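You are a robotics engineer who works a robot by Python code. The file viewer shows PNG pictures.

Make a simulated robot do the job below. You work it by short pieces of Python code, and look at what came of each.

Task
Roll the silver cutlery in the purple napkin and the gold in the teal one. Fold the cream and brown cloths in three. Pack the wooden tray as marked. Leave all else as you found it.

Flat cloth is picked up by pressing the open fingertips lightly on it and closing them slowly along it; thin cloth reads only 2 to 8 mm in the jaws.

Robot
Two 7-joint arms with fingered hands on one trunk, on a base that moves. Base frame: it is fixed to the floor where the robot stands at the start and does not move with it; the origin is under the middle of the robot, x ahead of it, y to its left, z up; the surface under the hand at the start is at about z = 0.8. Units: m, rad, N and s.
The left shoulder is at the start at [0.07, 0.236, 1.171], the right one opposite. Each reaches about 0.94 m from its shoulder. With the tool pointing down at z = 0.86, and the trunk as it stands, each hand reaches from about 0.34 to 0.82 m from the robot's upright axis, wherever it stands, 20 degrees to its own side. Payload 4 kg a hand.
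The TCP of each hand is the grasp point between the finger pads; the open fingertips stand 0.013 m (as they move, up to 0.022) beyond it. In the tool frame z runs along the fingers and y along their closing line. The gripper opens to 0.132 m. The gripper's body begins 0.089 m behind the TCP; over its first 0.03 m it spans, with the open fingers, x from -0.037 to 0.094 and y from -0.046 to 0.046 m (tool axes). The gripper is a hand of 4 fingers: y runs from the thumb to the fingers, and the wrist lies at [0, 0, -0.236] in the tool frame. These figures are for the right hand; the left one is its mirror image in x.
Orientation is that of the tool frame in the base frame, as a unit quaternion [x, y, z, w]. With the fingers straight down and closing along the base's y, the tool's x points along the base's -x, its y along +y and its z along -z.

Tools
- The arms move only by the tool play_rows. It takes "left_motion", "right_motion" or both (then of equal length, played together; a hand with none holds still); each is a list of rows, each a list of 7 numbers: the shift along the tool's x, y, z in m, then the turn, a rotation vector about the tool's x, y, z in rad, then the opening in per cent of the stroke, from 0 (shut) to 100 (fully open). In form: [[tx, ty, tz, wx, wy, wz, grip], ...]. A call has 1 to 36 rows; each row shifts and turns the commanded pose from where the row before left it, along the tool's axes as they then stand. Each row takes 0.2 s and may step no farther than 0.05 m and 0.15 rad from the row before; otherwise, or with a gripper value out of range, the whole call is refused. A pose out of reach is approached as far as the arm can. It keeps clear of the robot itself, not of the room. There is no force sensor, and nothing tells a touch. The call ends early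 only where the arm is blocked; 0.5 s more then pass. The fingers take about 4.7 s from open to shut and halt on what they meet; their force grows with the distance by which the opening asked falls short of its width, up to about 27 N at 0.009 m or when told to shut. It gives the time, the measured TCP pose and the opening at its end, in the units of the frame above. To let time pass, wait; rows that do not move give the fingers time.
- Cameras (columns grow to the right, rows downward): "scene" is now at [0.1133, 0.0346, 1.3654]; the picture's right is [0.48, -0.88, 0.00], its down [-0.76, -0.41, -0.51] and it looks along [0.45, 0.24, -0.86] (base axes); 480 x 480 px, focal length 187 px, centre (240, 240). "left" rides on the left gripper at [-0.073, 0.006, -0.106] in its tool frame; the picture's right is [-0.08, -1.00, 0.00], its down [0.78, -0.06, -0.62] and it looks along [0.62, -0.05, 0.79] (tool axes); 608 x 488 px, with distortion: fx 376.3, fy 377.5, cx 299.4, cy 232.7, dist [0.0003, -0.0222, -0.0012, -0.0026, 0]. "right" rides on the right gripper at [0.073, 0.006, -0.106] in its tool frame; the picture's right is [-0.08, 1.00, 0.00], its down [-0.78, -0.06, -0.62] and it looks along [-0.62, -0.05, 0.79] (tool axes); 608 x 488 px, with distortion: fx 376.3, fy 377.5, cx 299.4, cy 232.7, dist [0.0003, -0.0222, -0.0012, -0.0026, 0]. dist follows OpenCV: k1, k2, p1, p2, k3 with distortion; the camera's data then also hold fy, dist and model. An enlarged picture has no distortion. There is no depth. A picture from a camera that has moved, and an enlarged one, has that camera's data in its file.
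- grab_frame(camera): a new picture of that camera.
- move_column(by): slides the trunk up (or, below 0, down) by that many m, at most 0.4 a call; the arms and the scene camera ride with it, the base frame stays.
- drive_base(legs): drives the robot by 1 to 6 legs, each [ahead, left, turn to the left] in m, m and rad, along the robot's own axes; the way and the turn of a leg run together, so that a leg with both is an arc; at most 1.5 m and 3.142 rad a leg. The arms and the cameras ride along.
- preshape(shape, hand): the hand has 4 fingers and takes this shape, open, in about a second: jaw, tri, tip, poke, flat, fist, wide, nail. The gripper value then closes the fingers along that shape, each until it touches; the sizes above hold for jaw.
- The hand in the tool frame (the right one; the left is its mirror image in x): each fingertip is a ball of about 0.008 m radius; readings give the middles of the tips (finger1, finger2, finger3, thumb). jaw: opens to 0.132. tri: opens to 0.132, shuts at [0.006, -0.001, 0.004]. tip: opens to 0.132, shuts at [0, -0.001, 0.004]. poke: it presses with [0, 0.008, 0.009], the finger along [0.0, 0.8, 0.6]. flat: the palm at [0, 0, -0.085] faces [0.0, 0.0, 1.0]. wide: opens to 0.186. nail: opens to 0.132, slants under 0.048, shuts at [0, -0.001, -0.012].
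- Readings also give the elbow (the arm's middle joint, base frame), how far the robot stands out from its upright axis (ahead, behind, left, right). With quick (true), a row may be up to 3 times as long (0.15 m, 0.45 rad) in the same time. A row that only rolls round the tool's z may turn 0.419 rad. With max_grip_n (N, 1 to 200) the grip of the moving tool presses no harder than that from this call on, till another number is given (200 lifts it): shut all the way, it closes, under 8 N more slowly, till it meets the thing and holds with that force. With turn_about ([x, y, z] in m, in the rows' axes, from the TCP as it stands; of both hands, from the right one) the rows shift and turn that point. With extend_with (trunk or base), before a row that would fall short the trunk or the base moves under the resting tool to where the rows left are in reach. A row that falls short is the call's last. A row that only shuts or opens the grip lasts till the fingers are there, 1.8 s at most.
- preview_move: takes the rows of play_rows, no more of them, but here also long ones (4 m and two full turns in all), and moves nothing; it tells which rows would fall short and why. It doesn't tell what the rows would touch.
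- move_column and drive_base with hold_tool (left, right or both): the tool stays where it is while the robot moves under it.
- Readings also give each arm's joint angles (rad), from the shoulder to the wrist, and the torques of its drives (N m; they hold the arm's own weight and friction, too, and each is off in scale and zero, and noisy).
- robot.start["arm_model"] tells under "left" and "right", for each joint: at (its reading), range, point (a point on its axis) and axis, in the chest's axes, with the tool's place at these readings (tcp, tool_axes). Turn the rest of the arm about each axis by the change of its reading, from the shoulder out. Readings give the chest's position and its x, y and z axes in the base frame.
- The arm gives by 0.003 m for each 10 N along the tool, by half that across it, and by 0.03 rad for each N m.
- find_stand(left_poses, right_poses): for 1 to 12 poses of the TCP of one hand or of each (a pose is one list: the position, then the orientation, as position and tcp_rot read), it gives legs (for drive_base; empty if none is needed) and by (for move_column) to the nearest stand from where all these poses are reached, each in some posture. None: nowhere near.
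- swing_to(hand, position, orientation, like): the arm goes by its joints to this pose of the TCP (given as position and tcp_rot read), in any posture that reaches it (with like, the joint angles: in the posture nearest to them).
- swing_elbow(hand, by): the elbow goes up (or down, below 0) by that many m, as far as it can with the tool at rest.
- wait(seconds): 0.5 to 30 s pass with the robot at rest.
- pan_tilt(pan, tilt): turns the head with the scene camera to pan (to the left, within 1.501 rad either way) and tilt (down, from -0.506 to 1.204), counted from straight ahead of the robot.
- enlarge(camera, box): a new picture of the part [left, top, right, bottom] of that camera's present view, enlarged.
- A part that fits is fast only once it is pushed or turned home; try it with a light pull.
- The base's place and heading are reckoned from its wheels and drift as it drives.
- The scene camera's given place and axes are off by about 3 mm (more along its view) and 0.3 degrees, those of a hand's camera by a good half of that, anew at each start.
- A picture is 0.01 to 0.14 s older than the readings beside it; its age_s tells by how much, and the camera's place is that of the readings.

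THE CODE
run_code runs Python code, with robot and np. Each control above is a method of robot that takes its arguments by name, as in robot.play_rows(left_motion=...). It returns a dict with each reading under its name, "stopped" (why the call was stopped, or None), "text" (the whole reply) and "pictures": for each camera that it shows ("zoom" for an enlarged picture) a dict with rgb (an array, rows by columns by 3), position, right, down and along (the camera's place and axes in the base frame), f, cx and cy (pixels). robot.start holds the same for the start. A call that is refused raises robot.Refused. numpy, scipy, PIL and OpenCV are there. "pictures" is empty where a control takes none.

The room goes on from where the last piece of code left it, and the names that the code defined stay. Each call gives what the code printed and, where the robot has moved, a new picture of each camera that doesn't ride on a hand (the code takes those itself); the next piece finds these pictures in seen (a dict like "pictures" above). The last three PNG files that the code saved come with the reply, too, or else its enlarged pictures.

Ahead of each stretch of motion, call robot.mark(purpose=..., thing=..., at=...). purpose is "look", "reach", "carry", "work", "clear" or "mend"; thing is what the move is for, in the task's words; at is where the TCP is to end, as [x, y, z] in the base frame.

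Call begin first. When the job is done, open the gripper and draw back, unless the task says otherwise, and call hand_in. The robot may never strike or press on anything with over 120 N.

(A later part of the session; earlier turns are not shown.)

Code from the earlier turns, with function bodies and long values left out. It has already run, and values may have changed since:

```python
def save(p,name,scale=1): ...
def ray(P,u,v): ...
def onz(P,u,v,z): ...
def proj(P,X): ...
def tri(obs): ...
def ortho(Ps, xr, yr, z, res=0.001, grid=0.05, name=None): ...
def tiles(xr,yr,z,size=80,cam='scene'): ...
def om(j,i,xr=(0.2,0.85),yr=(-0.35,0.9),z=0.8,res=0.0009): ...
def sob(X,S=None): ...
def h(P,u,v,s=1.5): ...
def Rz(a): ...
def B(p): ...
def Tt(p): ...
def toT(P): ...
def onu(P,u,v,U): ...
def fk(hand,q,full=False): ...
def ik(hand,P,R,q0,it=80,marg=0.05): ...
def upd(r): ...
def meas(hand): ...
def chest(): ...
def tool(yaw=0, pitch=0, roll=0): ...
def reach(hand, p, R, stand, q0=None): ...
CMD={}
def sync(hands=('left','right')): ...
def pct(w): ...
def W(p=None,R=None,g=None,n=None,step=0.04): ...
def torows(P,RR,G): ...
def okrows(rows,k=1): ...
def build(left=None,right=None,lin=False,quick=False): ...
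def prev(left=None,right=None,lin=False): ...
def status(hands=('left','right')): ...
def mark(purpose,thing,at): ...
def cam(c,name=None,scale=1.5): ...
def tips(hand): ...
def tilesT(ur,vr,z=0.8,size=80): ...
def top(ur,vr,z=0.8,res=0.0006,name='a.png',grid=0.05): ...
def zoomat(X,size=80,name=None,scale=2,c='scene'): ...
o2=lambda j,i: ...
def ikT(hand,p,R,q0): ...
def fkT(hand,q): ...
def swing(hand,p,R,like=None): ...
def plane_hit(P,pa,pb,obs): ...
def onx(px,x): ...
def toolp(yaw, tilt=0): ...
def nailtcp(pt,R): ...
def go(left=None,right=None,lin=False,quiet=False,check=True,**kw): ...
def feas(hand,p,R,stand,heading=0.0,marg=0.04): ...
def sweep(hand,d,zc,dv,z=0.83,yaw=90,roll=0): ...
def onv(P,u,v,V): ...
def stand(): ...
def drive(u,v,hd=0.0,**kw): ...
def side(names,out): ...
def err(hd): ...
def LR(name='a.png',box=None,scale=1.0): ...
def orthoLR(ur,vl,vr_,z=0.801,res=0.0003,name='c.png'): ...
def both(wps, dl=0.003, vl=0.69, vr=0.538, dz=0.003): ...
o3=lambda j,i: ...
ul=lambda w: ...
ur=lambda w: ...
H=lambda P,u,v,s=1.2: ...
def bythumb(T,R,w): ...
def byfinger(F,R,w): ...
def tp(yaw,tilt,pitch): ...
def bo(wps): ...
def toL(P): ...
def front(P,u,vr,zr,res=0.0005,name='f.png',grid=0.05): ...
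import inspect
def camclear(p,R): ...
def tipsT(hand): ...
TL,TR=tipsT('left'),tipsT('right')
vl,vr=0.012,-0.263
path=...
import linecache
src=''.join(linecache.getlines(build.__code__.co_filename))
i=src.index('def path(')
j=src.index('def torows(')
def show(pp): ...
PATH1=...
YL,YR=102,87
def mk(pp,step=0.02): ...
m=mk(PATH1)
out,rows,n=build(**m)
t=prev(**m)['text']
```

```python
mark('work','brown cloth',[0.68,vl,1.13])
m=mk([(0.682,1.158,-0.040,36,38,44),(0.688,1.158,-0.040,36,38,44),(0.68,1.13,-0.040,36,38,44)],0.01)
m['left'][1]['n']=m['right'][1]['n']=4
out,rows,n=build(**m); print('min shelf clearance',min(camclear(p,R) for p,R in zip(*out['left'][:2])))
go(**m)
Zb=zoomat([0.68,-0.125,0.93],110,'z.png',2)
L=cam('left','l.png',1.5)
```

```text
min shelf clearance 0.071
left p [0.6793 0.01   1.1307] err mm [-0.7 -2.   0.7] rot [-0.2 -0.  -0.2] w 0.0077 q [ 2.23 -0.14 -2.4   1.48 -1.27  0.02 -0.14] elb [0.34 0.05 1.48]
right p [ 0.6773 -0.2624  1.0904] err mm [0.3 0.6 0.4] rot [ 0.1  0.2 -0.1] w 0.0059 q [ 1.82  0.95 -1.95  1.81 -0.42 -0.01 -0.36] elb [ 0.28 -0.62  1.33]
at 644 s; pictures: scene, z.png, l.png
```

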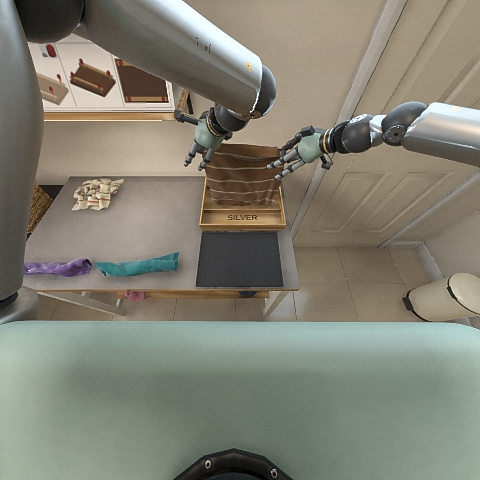

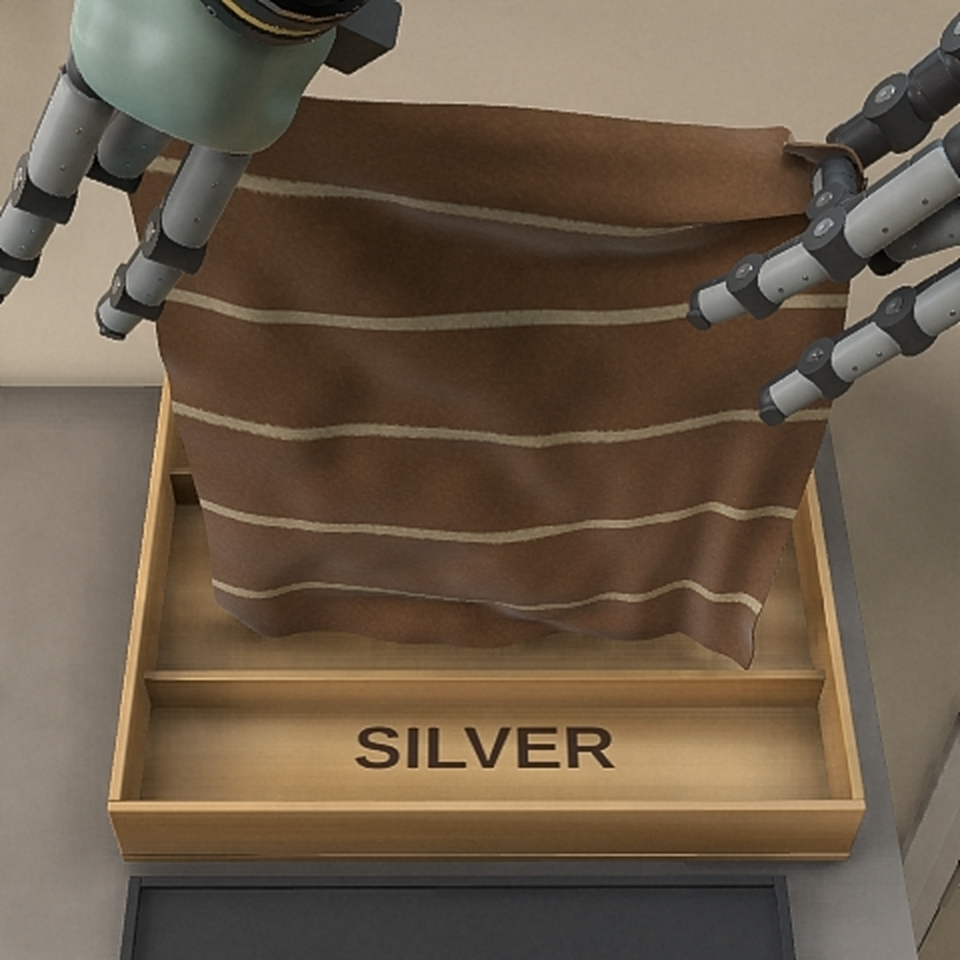

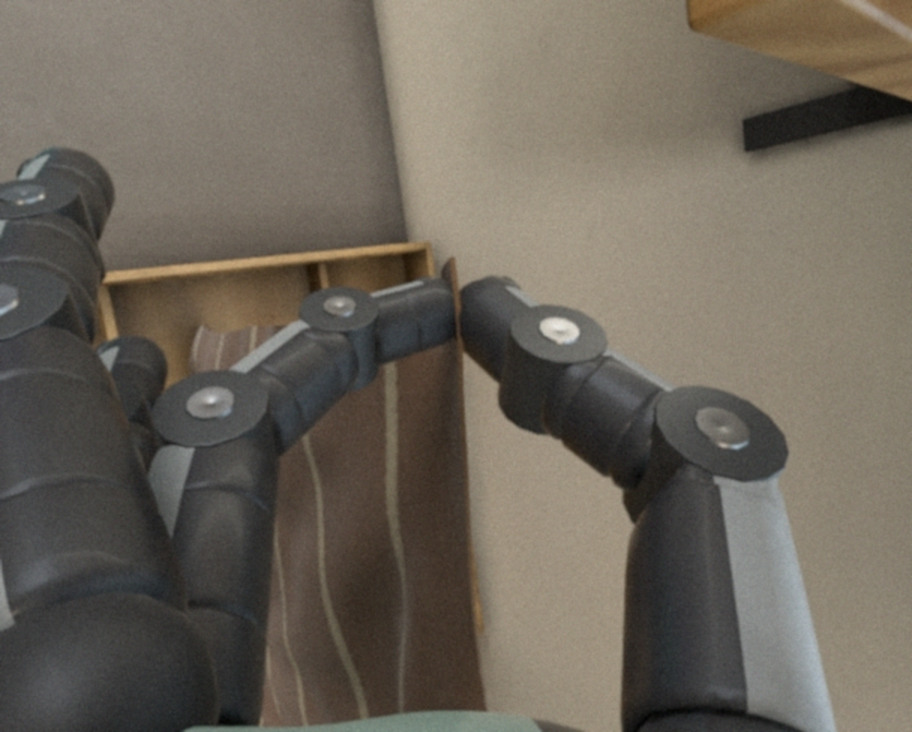

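```python
Zs=toL(Zb)
for x,y in [(222,607),(262,637),(450,646),(680,634),(748,668)]: print(onz(Zs,x/2,y/2,0.82).round(3))
Zl=toT(robot.enlarge(camera='left',box=[90,170,210,290])['pictures']['zoom']); save(Zl,'a.png',1.5)
Z3=zoomat([0.69,-0.125,0.83],80,'z.png',2.2)
```

```text
[0.713 0.005 0.82 ]
[ 0.692 -0.017  0.82 ]
[ 0.686 -0.117  0.82 ]
[ 0.694 -0.239  0.82 ]
[ 0.671 -0.273  0.82 ]
at 644 s; pictures: a.png, z.png
```

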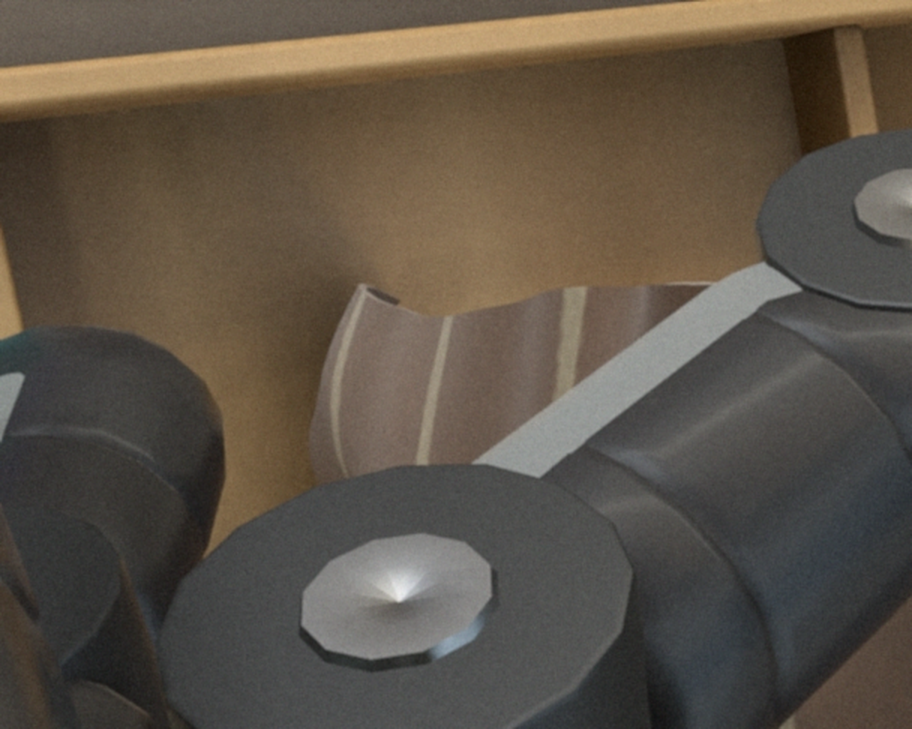

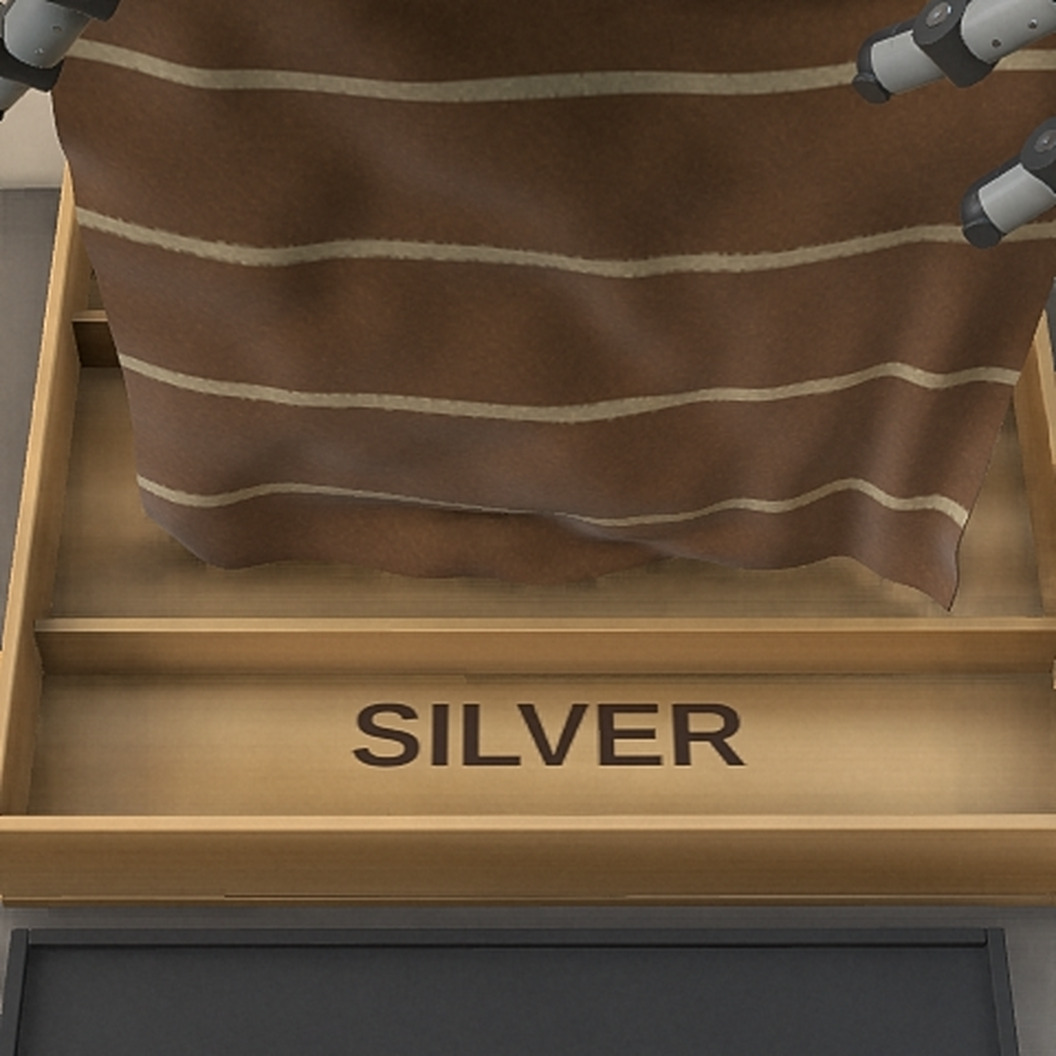

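```python
mark('work','brown cloth',[0.765,vl,1.017])
m=mk([(0.66,1.14,-0.040,33,36,44),(0.640,1.138,-0.040,32,36,44),(0.643,1.124,-0.040,33,37,44),(0.677,1.108,-0.040,37,39,44),(0.72,1.068,-0.040,42,40,44),(0.765,1.017,-0.040,40,40,44)],0.012)
for k in (1,2): m['left'][k]['n']=m['right'][k]['n']=3
out,rows,n=build(**m); print('min shelf clearance',min(camclear(p,R) for p,R in zip(*out['left'][:2])))
go(**m)
Zb=zoomat([0.72,-0.125,0.88],90,'z.png',2.2)
L=cam('left','l.png',1.5); Rr=cam('right','r.png',1.3)
```

```text
min shelf clearance 0.023
left p [0.7646 0.0112 1.0169] err mm [-0.4 -0.8 -0.1] rot [-0.1 -0.1 -0.3] w 0.0077 q [ 1.78 -0.14 -2.31  1.   -1.26 -0.34 -0.43] elb [0.39 0.05 1.33]
right p [ 0.762  -0.2619  0.9769] err mm [-0.   1.1 -0.1] rot [ 0.2  0.  -0.1] w 0.0059 q [ 1.58  0.73 -2.03  1.42 -0.13  0.02 -0.47] elb [ 0.34 -0.56  1.27]
at 650 s; pictures: scene, z.png, l.png, r.png
```

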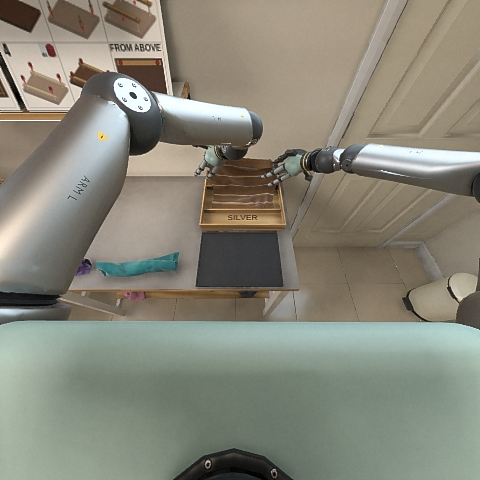

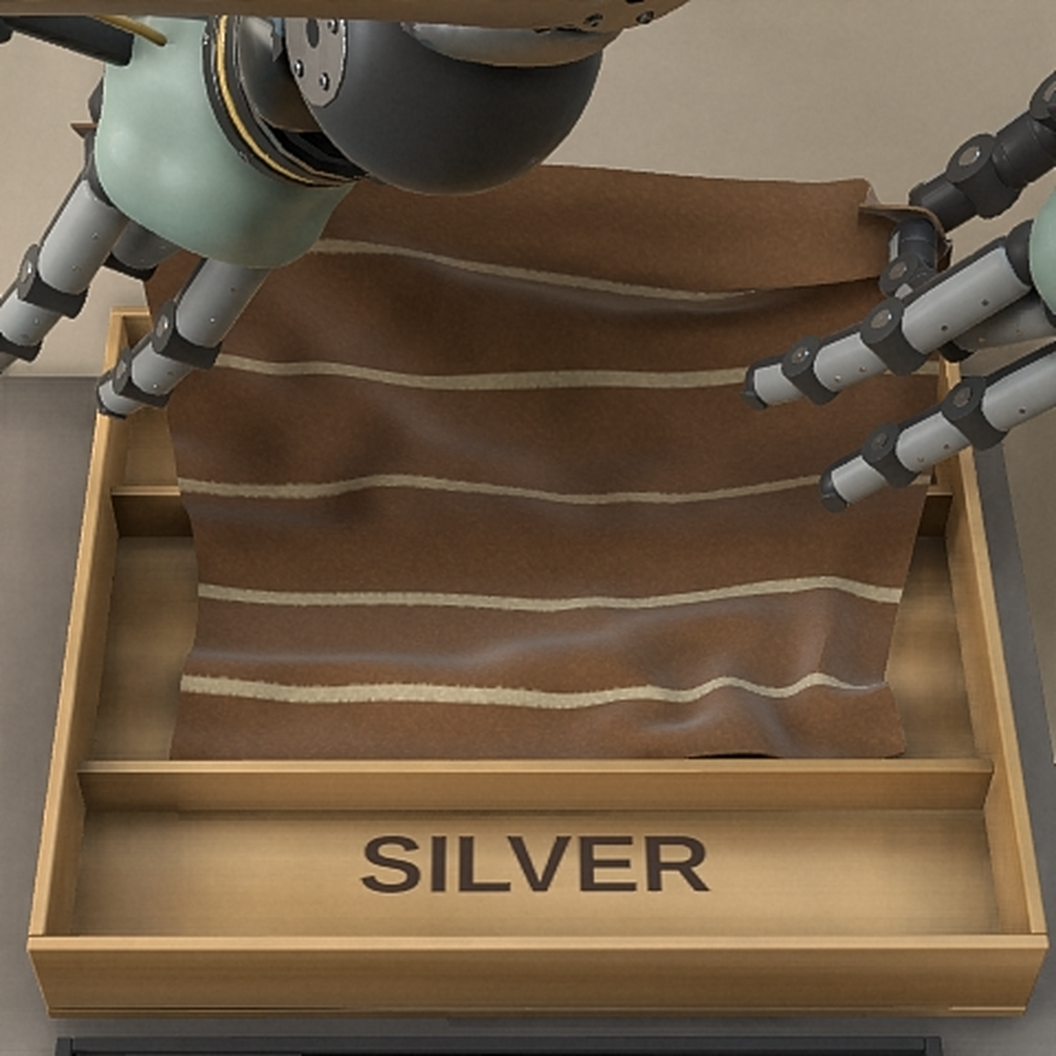

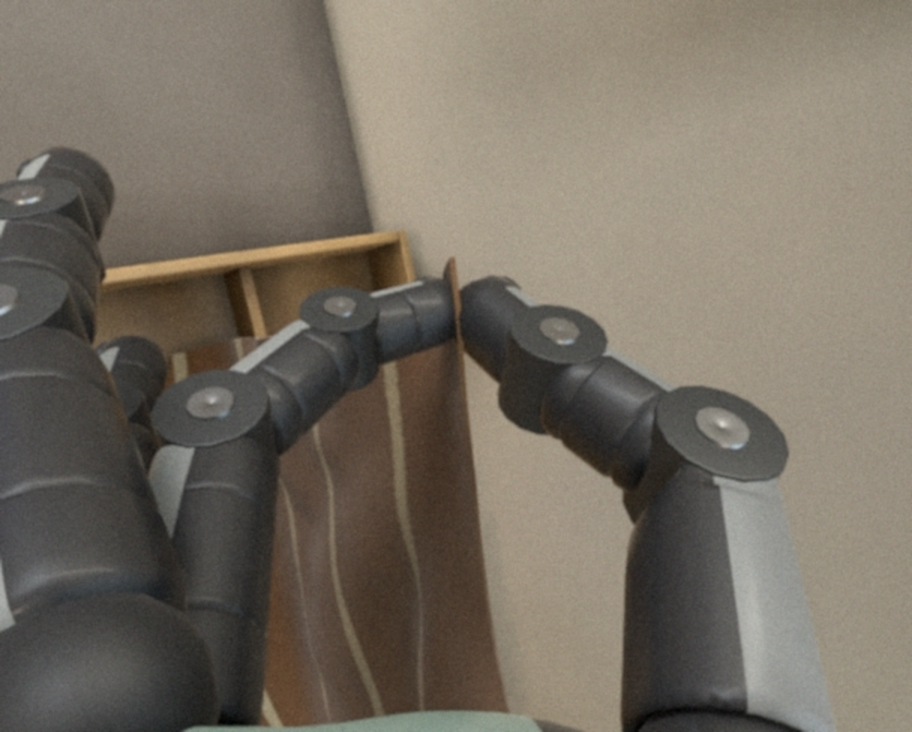

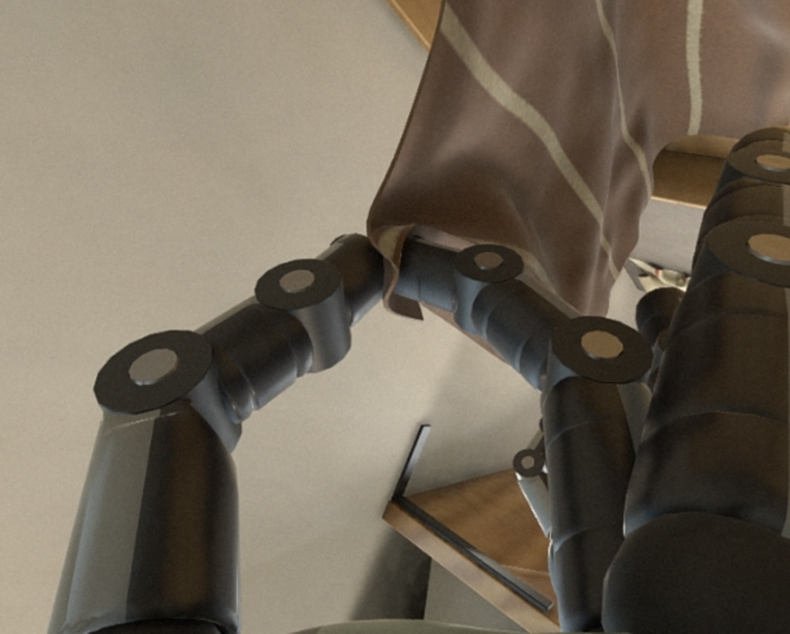

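```python
Zs=toL(Zb)
for nm,pts in [('s1',[(183,684),(400,693),(600,697),(885,688)]),('s2',[(200,590),(400,598),(600,604),(895,596)]),('edge',[(172,758),(730,755),(903,754)]),('far div foot',[(150,537),(935,535)])]:
    print(nm,[onz(Zs,x/2.2,y/2.2,0.813)[:2].round(3).tolist() for x,y in pts])
print('div top',onz(Zs,150/2.2,490/2.2,0.842),onz(Zs,150/2.2,765/2.2,0.842))
print('s1 L',tri([h(L,178,355,1.5),h(Zs,183,684,2.2)]))
print('s2 L',tri([h(L,238,339,1.5),h(Zs,200,590,2.2)]))
```

```text
s1 [[0.714, 0.006], [0.71, -0.081], [0.708, -0.161], [0.713, -0.275]]
s2 [[0.766, 0.003], [0.761, -0.08], [0.758, -0.162], [0.762, -0.284]]
edge [[0.676, 0.007], [0.678, -0.212], [0.678, -0.28]]
far div foot [[0.796, 0.026], [0.797, -0.304]]
div top [0.79253278 0.02139462 0.842     ] [0.64852293 0.00930684 0.842     ]
s1 L (array([0.77372831, 0.00887473, 0.75302584]), [0.0100339550663789, 0.010033955066378837])
s2 L (array([0.80507884, 0.00635921, 0.77518595]), [0.004285254898912416, 0.0042852548989123895])
at 650 s; pictures: none, as the robot has not moved
```

```python
def mk2(pp,step=0.012):
    # each: (uL,zL,pitchL,rollL, uR,zR,pitchR,rollR)
    l=[];r=[]; last=CMD['left'][0]
    for u,z,p,a,u2,z2,p2,b in pp:
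        n=max(2,int(np.ceil(np.hypot(u-last[0],z-last[2])/step))); last=[u,0,z]
        l.append(W([u,vl,z],tool(YL,p,a),None,n)); r.append(W([u2,vr,z2],tool(YR,p2,b),None,n))
    return dict(left=l,right=r)
m=mk2([(0.742,1.006,32,36,0.739,0.966,30,43),(0.70,0.962,18,28,0.698,0.922,14,41),(0.66,0.921,6,20,0.66,0.884,0,38)])
out,rows,n=build(**m); print('min shelf clearance',min(camclear(p,R) for p,R in zip(*out['left'][:2])))
for p,R in list(zip(*out['right'][:2]))[-6:]: print((p+TR@R.T)[[0,2]].round(3).tolist())
mark('work','brown cloth',[0.66,vl,0.921])
go(**m)
Zb=zoomat([0.70,-0.125,0.86],90,'z.png',2.2)
L=cam('left','l.png',1.5); Rr=cam('right','r.png',1.5)
```

```text
min shelf clearance 0.036
[[0.613, -0.264, 0.893], [0.625, -0.228, 0.923]]
[[0.604, -0.266, 0.889], [0.617, -0.23, 0.918]]
[[0.596, -0.269, 0.885], [0.608, -0.233, 0.913]]
[[0.588, -0.272, 0.88], [0.6, -0.235, 0.908]]
[[0.58, -0.275, 0.876], [0.592, -0.237, 0.903]]
[[0.572, -0.278, 0.872], [0.584, -0.239, 0.898]]
left p [0.6605 0.0112 0.9215] err mm [ 0.5 -0.8  0.5] rot [ 0.  -0.2 -0.1] w 0.0074 q [ 1.66 -0.08 -2.15  0.82 -1.4   0.15 -0.49] elb [0.4  0.07 1.3 ]
right p [ 0.6599 -0.2619  0.8836] err mm [-0.1  1.1 -0.4] rot [-0.   0.   0.1] w 0.0059 q [ 1.58  0.5  -2.21  1.05 -0.46  0.79 -0.58] elb [ 0.37 -0.5   1.27]
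at 653 s; pictures: scene, z.png, l.png, r.png
```

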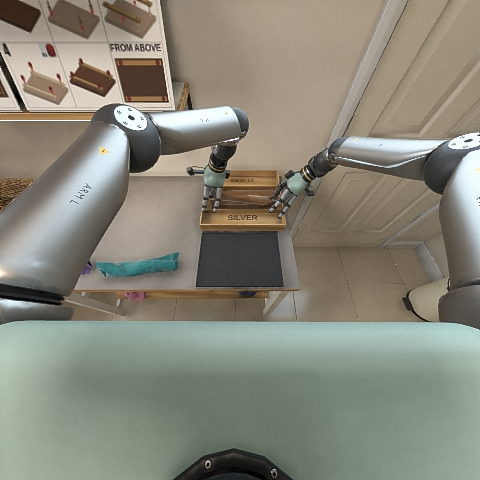

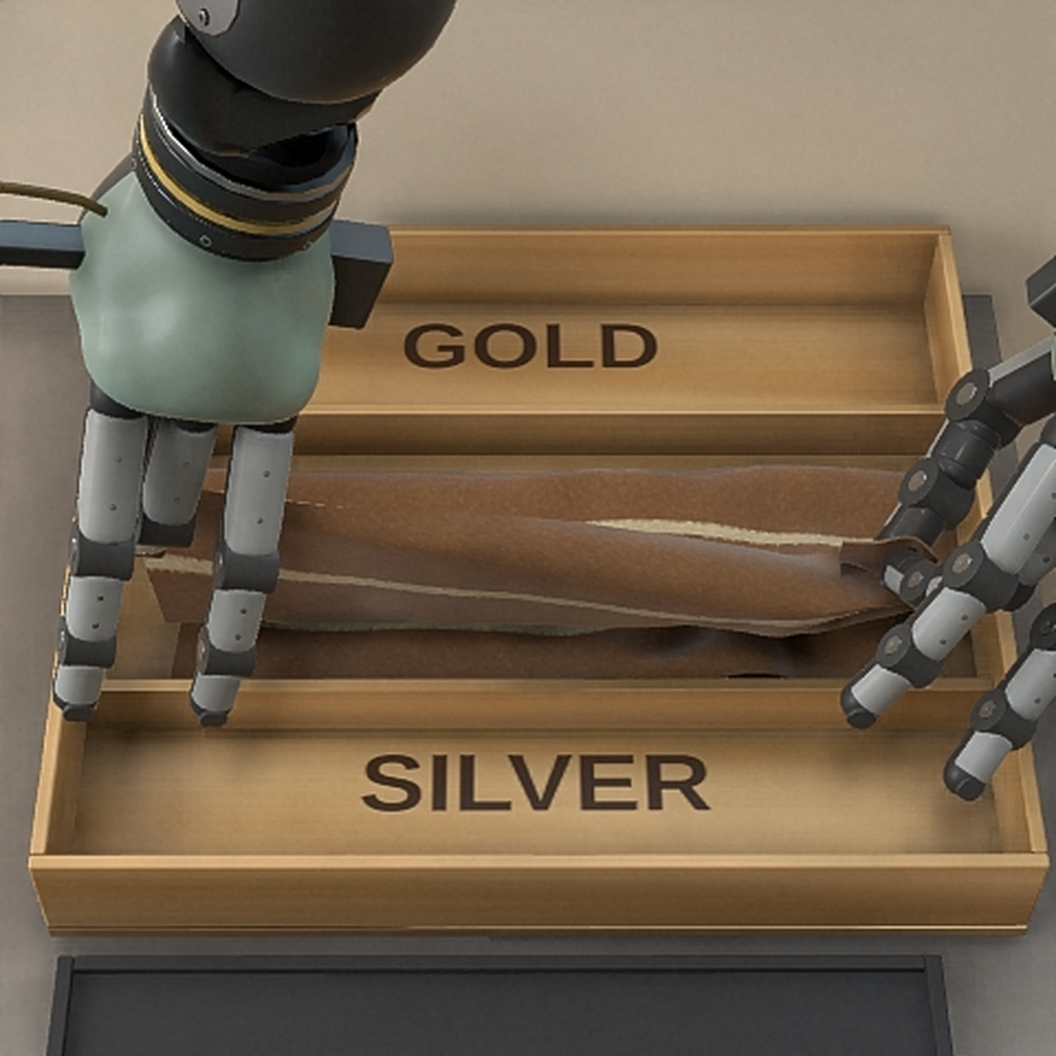

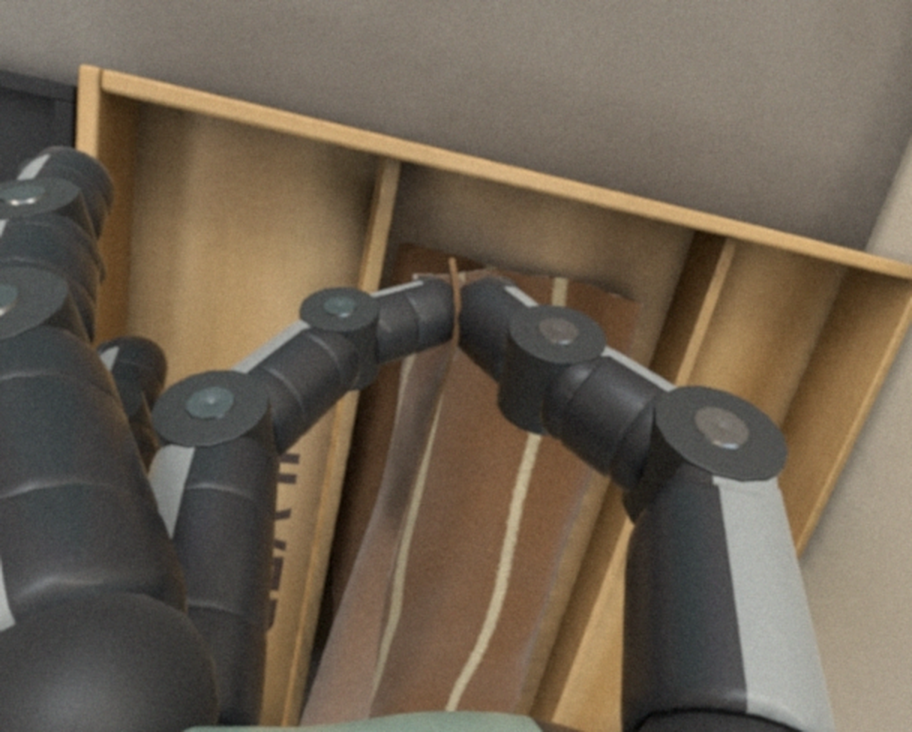

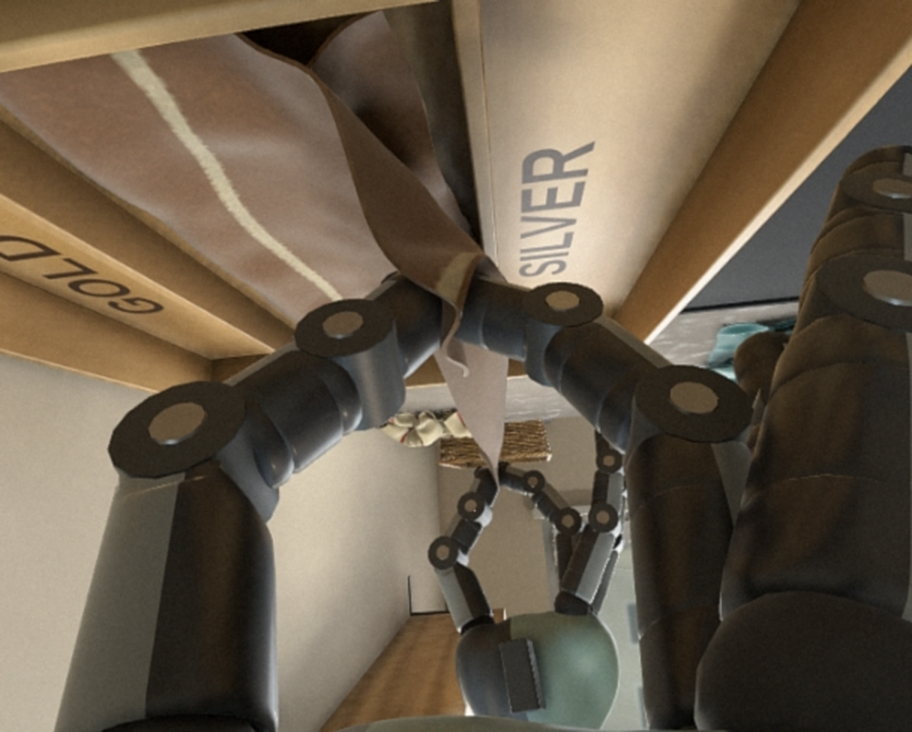

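```python
Zs=toL(Zb)
for nm,pts,z in [('fold1',[(290,472),(550,474),(750,467),(890,470)],0.822),('s3',[(600,524),(700,531),(830,542)],0.822),('s4',[(270,625),(400,627),(560,631)],0.83)]:
    print(nm,[onz(Zs,x/2.2,y/2.2,z)[:2].round(3).tolist() for x,y in pts])
for nm,pts,z in [('edge',[(400,245),(345,480)],0.813),('fold1',[(637,302),(585,480),(525,680)],0.82),('s3',[(560,285),(525,470),(455,705)],0.822),('s4',[(432,440),(405,550),(380,680)],0.828),('div1',[(398,165),(330,560)],0.842),('div2',[(725,240),(640,480)],0.842)]:
    print('L',nm,[onz(L,x/1.5,y/1.5,z)[:2].round(3).tolist() for x,y in pts])
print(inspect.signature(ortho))
ortho([L],(0.62,0.82),(-0.2,0.06),0.82,0.0003,0.02,'a.png')
```

```text
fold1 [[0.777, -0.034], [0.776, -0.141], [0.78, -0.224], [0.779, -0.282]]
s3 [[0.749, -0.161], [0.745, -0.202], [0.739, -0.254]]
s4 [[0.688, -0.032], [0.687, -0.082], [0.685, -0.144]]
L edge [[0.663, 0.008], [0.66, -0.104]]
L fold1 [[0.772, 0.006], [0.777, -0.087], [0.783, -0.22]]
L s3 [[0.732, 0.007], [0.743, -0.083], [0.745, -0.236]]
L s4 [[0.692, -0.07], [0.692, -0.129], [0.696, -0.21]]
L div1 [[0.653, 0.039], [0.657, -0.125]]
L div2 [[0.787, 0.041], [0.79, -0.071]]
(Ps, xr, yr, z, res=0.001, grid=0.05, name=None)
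at 653 s; pictures: a.png
```

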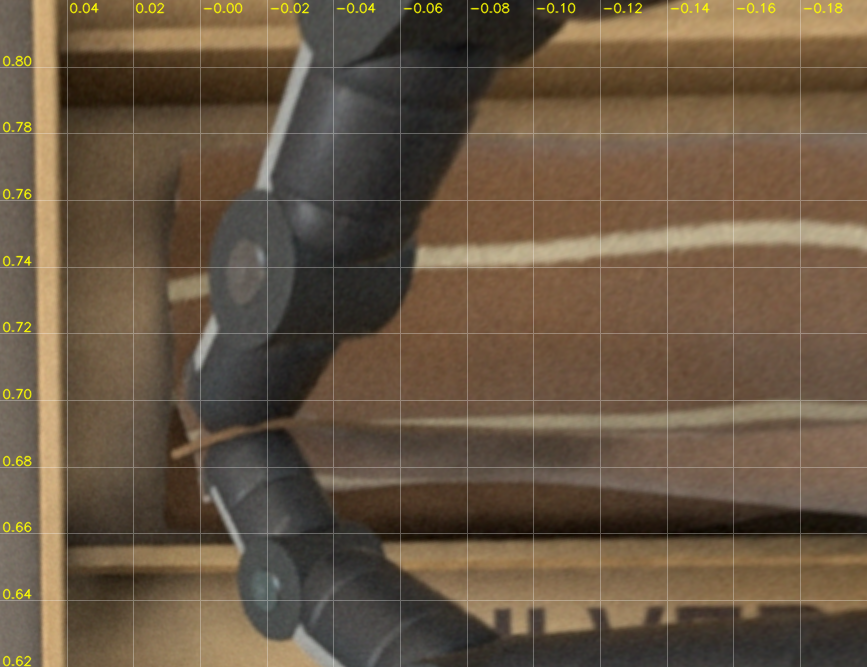

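```python
mark('work','brown cloth',[0.64,vl,0.93])
go(**mk2([(0.640,0.930,4,20,0.640,0.893,0,38)],0.006))
Zb=zoomat([0.70,-0.125,0.86],90,'z.png',2.2)
L=cam('left','l.png',1.5)
ortho([L],(0.62,0.82),(-0.28,0.06),0.82,0.0003,0.02,'a.png')
```

```text
left p [0.6398 0.0114 0.9302] err mm [-0.2 -0.6  0.2] rot [-0.3 -0.3 -0.1] w 0.0074 q [ 1.72 -0.04 -2.19  0.96 -1.39  0.22 -0.4 ] elb [0.4  0.08 1.32]
right p [ 0.6397 -0.2622  0.8929] err mm [-0.3  0.8 -0.1] rot [-0.1  0.1  0. ] w 0.0059 q [ 1.63  0.56 -2.2   1.19 -0.48  0.72 -0.57] elb [ 0.36 -0.52  1.28]
at 655 s; pictures: scene, z.png, l.png, a.png
```

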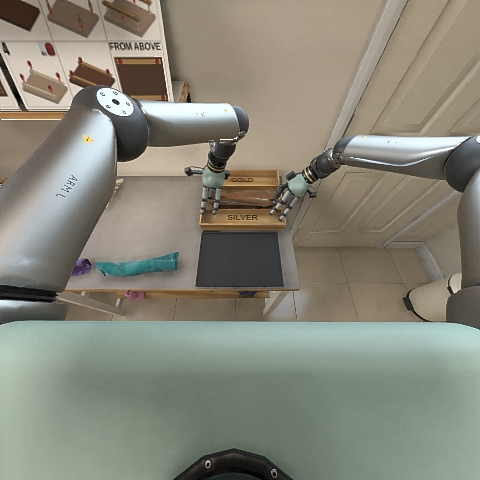

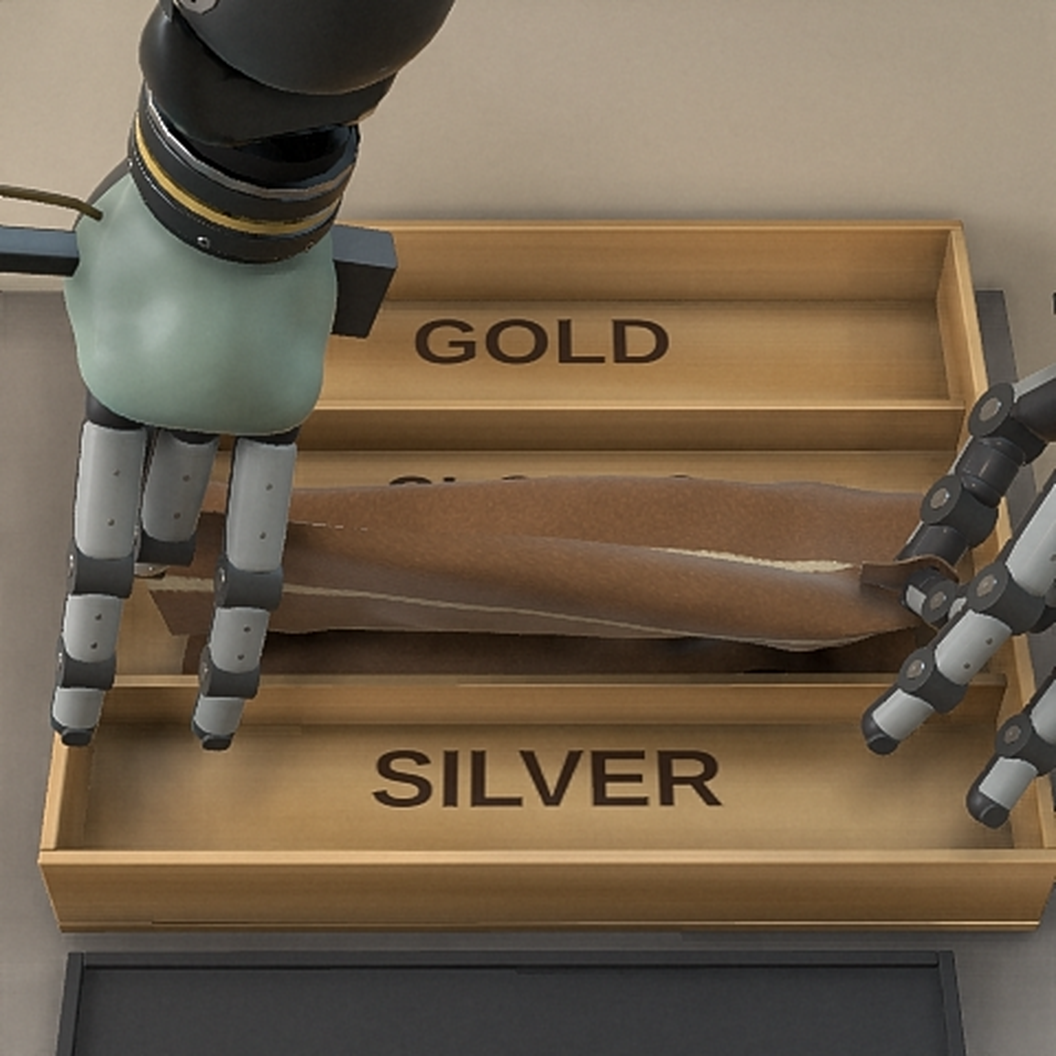

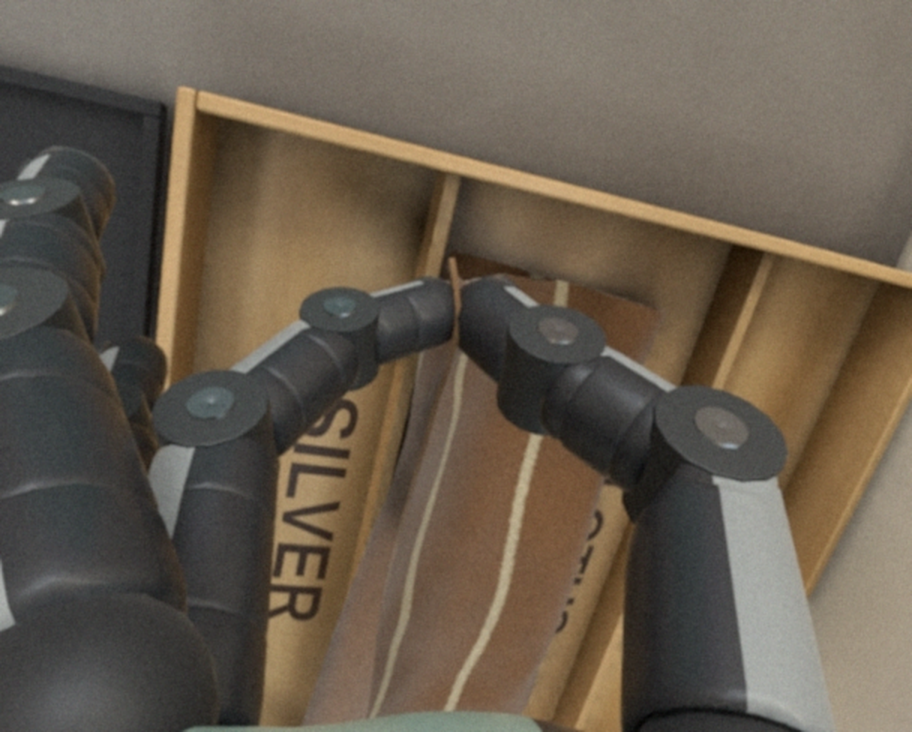

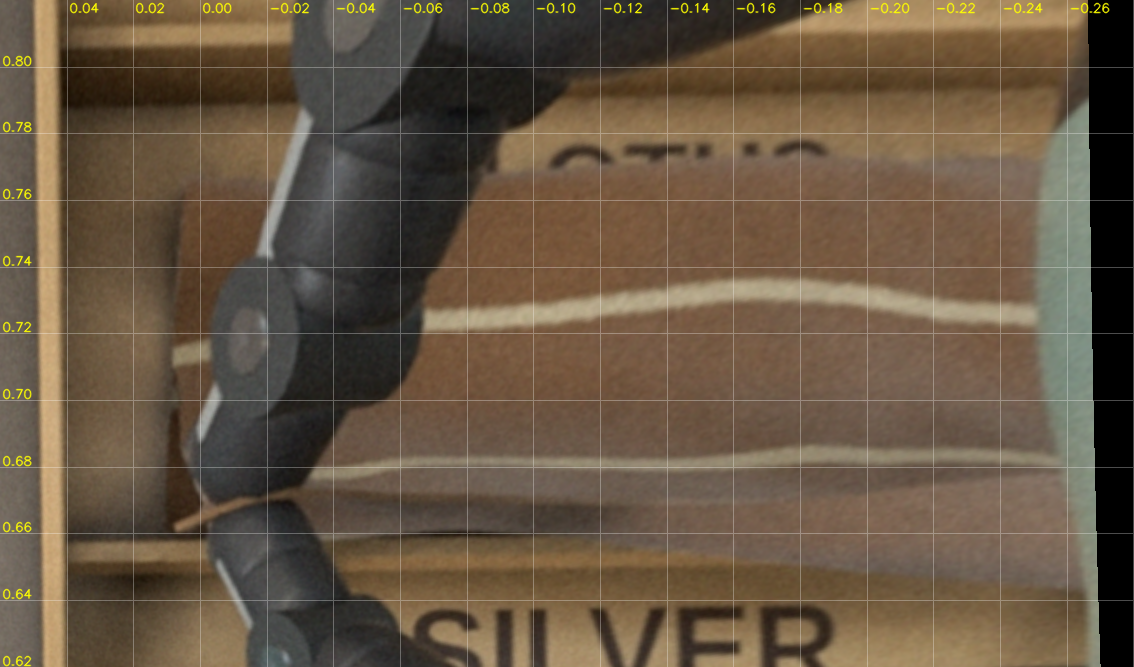

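```python
m=mk2([(0.655,0.914,5,18,0.655,0.882,0,34),(0.69,0.906,6,14,0.682,0.880,0,28),(0.73,0.886,10,10,0.708,0.874,1,23),(0.757,0.866,14,8,0.727,0.868,3,20)],0.010)
out,rows,n=build(**m)
for (p,R),(p2,R2) in list(zip(zip(*out['left'][:2]),zip(*out['right'][:2])))[::2]: print((p+TL@R.T)[[0,2]].round(3).tolist(),(p2+TR@R2.T)[[0,2]].round(3).tolist())
mark('work','brown cloth',[0.757,vl,0.866])
go(**m)
Zb=zoomat([0.72,-0.125,0.85],90,'z.png',2.2)
L=cam('left','l.png',1.5); Rr=cam('right','r.png',1.5)
```

```text
[[0.559, 0.021, 0.923], [0.569, -0.022, 0.908]] [[0.552, -0.278, 0.881], [0.564, -0.239, 0.907]]
[[0.569, 0.021, 0.91], [0.578, -0.022, 0.896]] [[0.561, -0.279, 0.873], [0.573, -0.239, 0.897]]
[[0.582, 0.021, 0.902], [0.591, -0.023, 0.89]] [[0.573, -0.279, 0.871], [0.585, -0.238, 0.893]]
[[0.601, 0.021, 0.898], [0.61, -0.023, 0.887]] [[0.587, -0.28, 0.871], [0.599, -0.238, 0.891]]
[[0.618, 0.021, 0.891], [0.628, -0.024, 0.882]] [[0.6, -0.28, 0.87], [0.612, -0.237, 0.888]]
[[0.635, 0.021, 0.881], [0.644, -0.024, 0.873]] [[0.61, -0.28, 0.868], [0.622, -0.236, 0.884]]
[[0.651, 0.021, 0.869], [0.66, -0.024, 0.863]] [[0.62, -0.28, 0.865], [0.632, -0.236, 0.88]]
[[0.666, 0.021, 0.857], [0.675, -0.024, 0.852]] [[0.63, -0.28, 0.861], [0.642, -0.235, 0.875]]
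[[0.679, 0.021, 0.843], [0.688, -0.024, 0.839]] [[0.639, -0.28, 0.857], [0.651, -0.235, 0.87]]
Traceback (most recent call last):
  File "code198", line 5, in <module>
    go(**m)
    ~~^^^^^
  File "code34", line 10, in go
    if 'every row is in reach' not in t: raise RuntimeError('NOT MOVED: '+t[:600])
                                         ^^^^^^^^^^^^^^^^^^^^^^^^^^^^^^^^^^^^^^^^^
RuntimeError: NOT MOVED: left hand would fall short: row 15 (row 15: joint 3 at its end (1 is at the shoulder); short by 0.007 m and 0.017 rad; another posture of the arm reaches the last pose; with extend_with the robot looks for a place from which the rows are in reach)
left fingertips at the last pose, as now bent (base frame): [[0.672, 0.103, 0.844], [0.746, 0.102, 0.864], [0.686, 0.06, 0.841], [0.758, 0.105, 0.868]]
right fingertips at the last pose, as now bent (base frame): [[0.668, -0.199, 0.858], [0.748, -0.172, 0.866], [0.675, -0.154, 0.87], [0.762, -0.171, 0.867]]
at 655 s; pictures: scene
```

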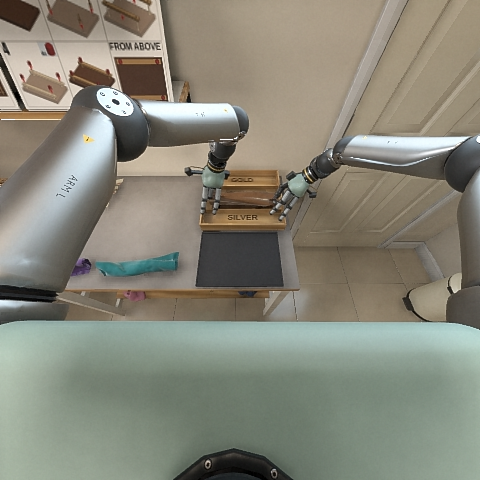

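```python
mark('work','brown cloth',[0.757,vl,0.866])
r=upd(robot.move_column(by=-0.10,hold_tool='both')); print(r['stopped']); sync(); status()
m=mk2([(0.655,0.914,5,18,0.655,0.882,0,34),(0.69,0.906,6,14,0.682,0.880,0,28),(0.73,0.884,9,9,0.708,0.873,0,23),(0.757,0.862,12,6,0.728,0.866,1,20)],0.010)
go(**m)
Zb=zoomat([0.72,-0.125,0.85],90,'z.png',2.2)
L=cam('left','l.png',1.5); Rr=cam('right','r.png',1.5)
```

```text
None
left p [0.6399 0.0117 0.931 ] err mm [0. 0. 0.] rot [0. 0. 0.] w 0.0074 q [ 1.92 -0.04 -2.21  1.02 -1.46  0.38 -0.44] elb [0.39 0.08 1.29]
right p [ 0.6398 -0.2619  0.8937] err mm [0. 0. 0.] rot [0. 0. 0.] w 0.0059 q [ 1.83  0.62 -2.2   1.31 -0.57  0.77 -0.51] elb [ 0.35 -0.53  1.24]
left p [0.758  0.0108 0.8608] err mm [ 1.  -1.2 -1.2] rot [0.  0.4 0.2] w 0.0074 q [ 1.65 -0.18 -2.5   0.4  -1.07  0.67 -0.57] elb [0.4  0.04 1.19]
right p [ 0.7293 -0.2627  0.8662] err mm [1.3 0.3 0.2] rot [-0.1 -0.   0.1] w 0.0059 q [ 1.72  0.15 -2.39  0.66 -0.77  0.95 -0.64] elb [ 0.4  -0.38  1.21]
at 661 s; pictures: scene, z.png, l.png, r.png
```

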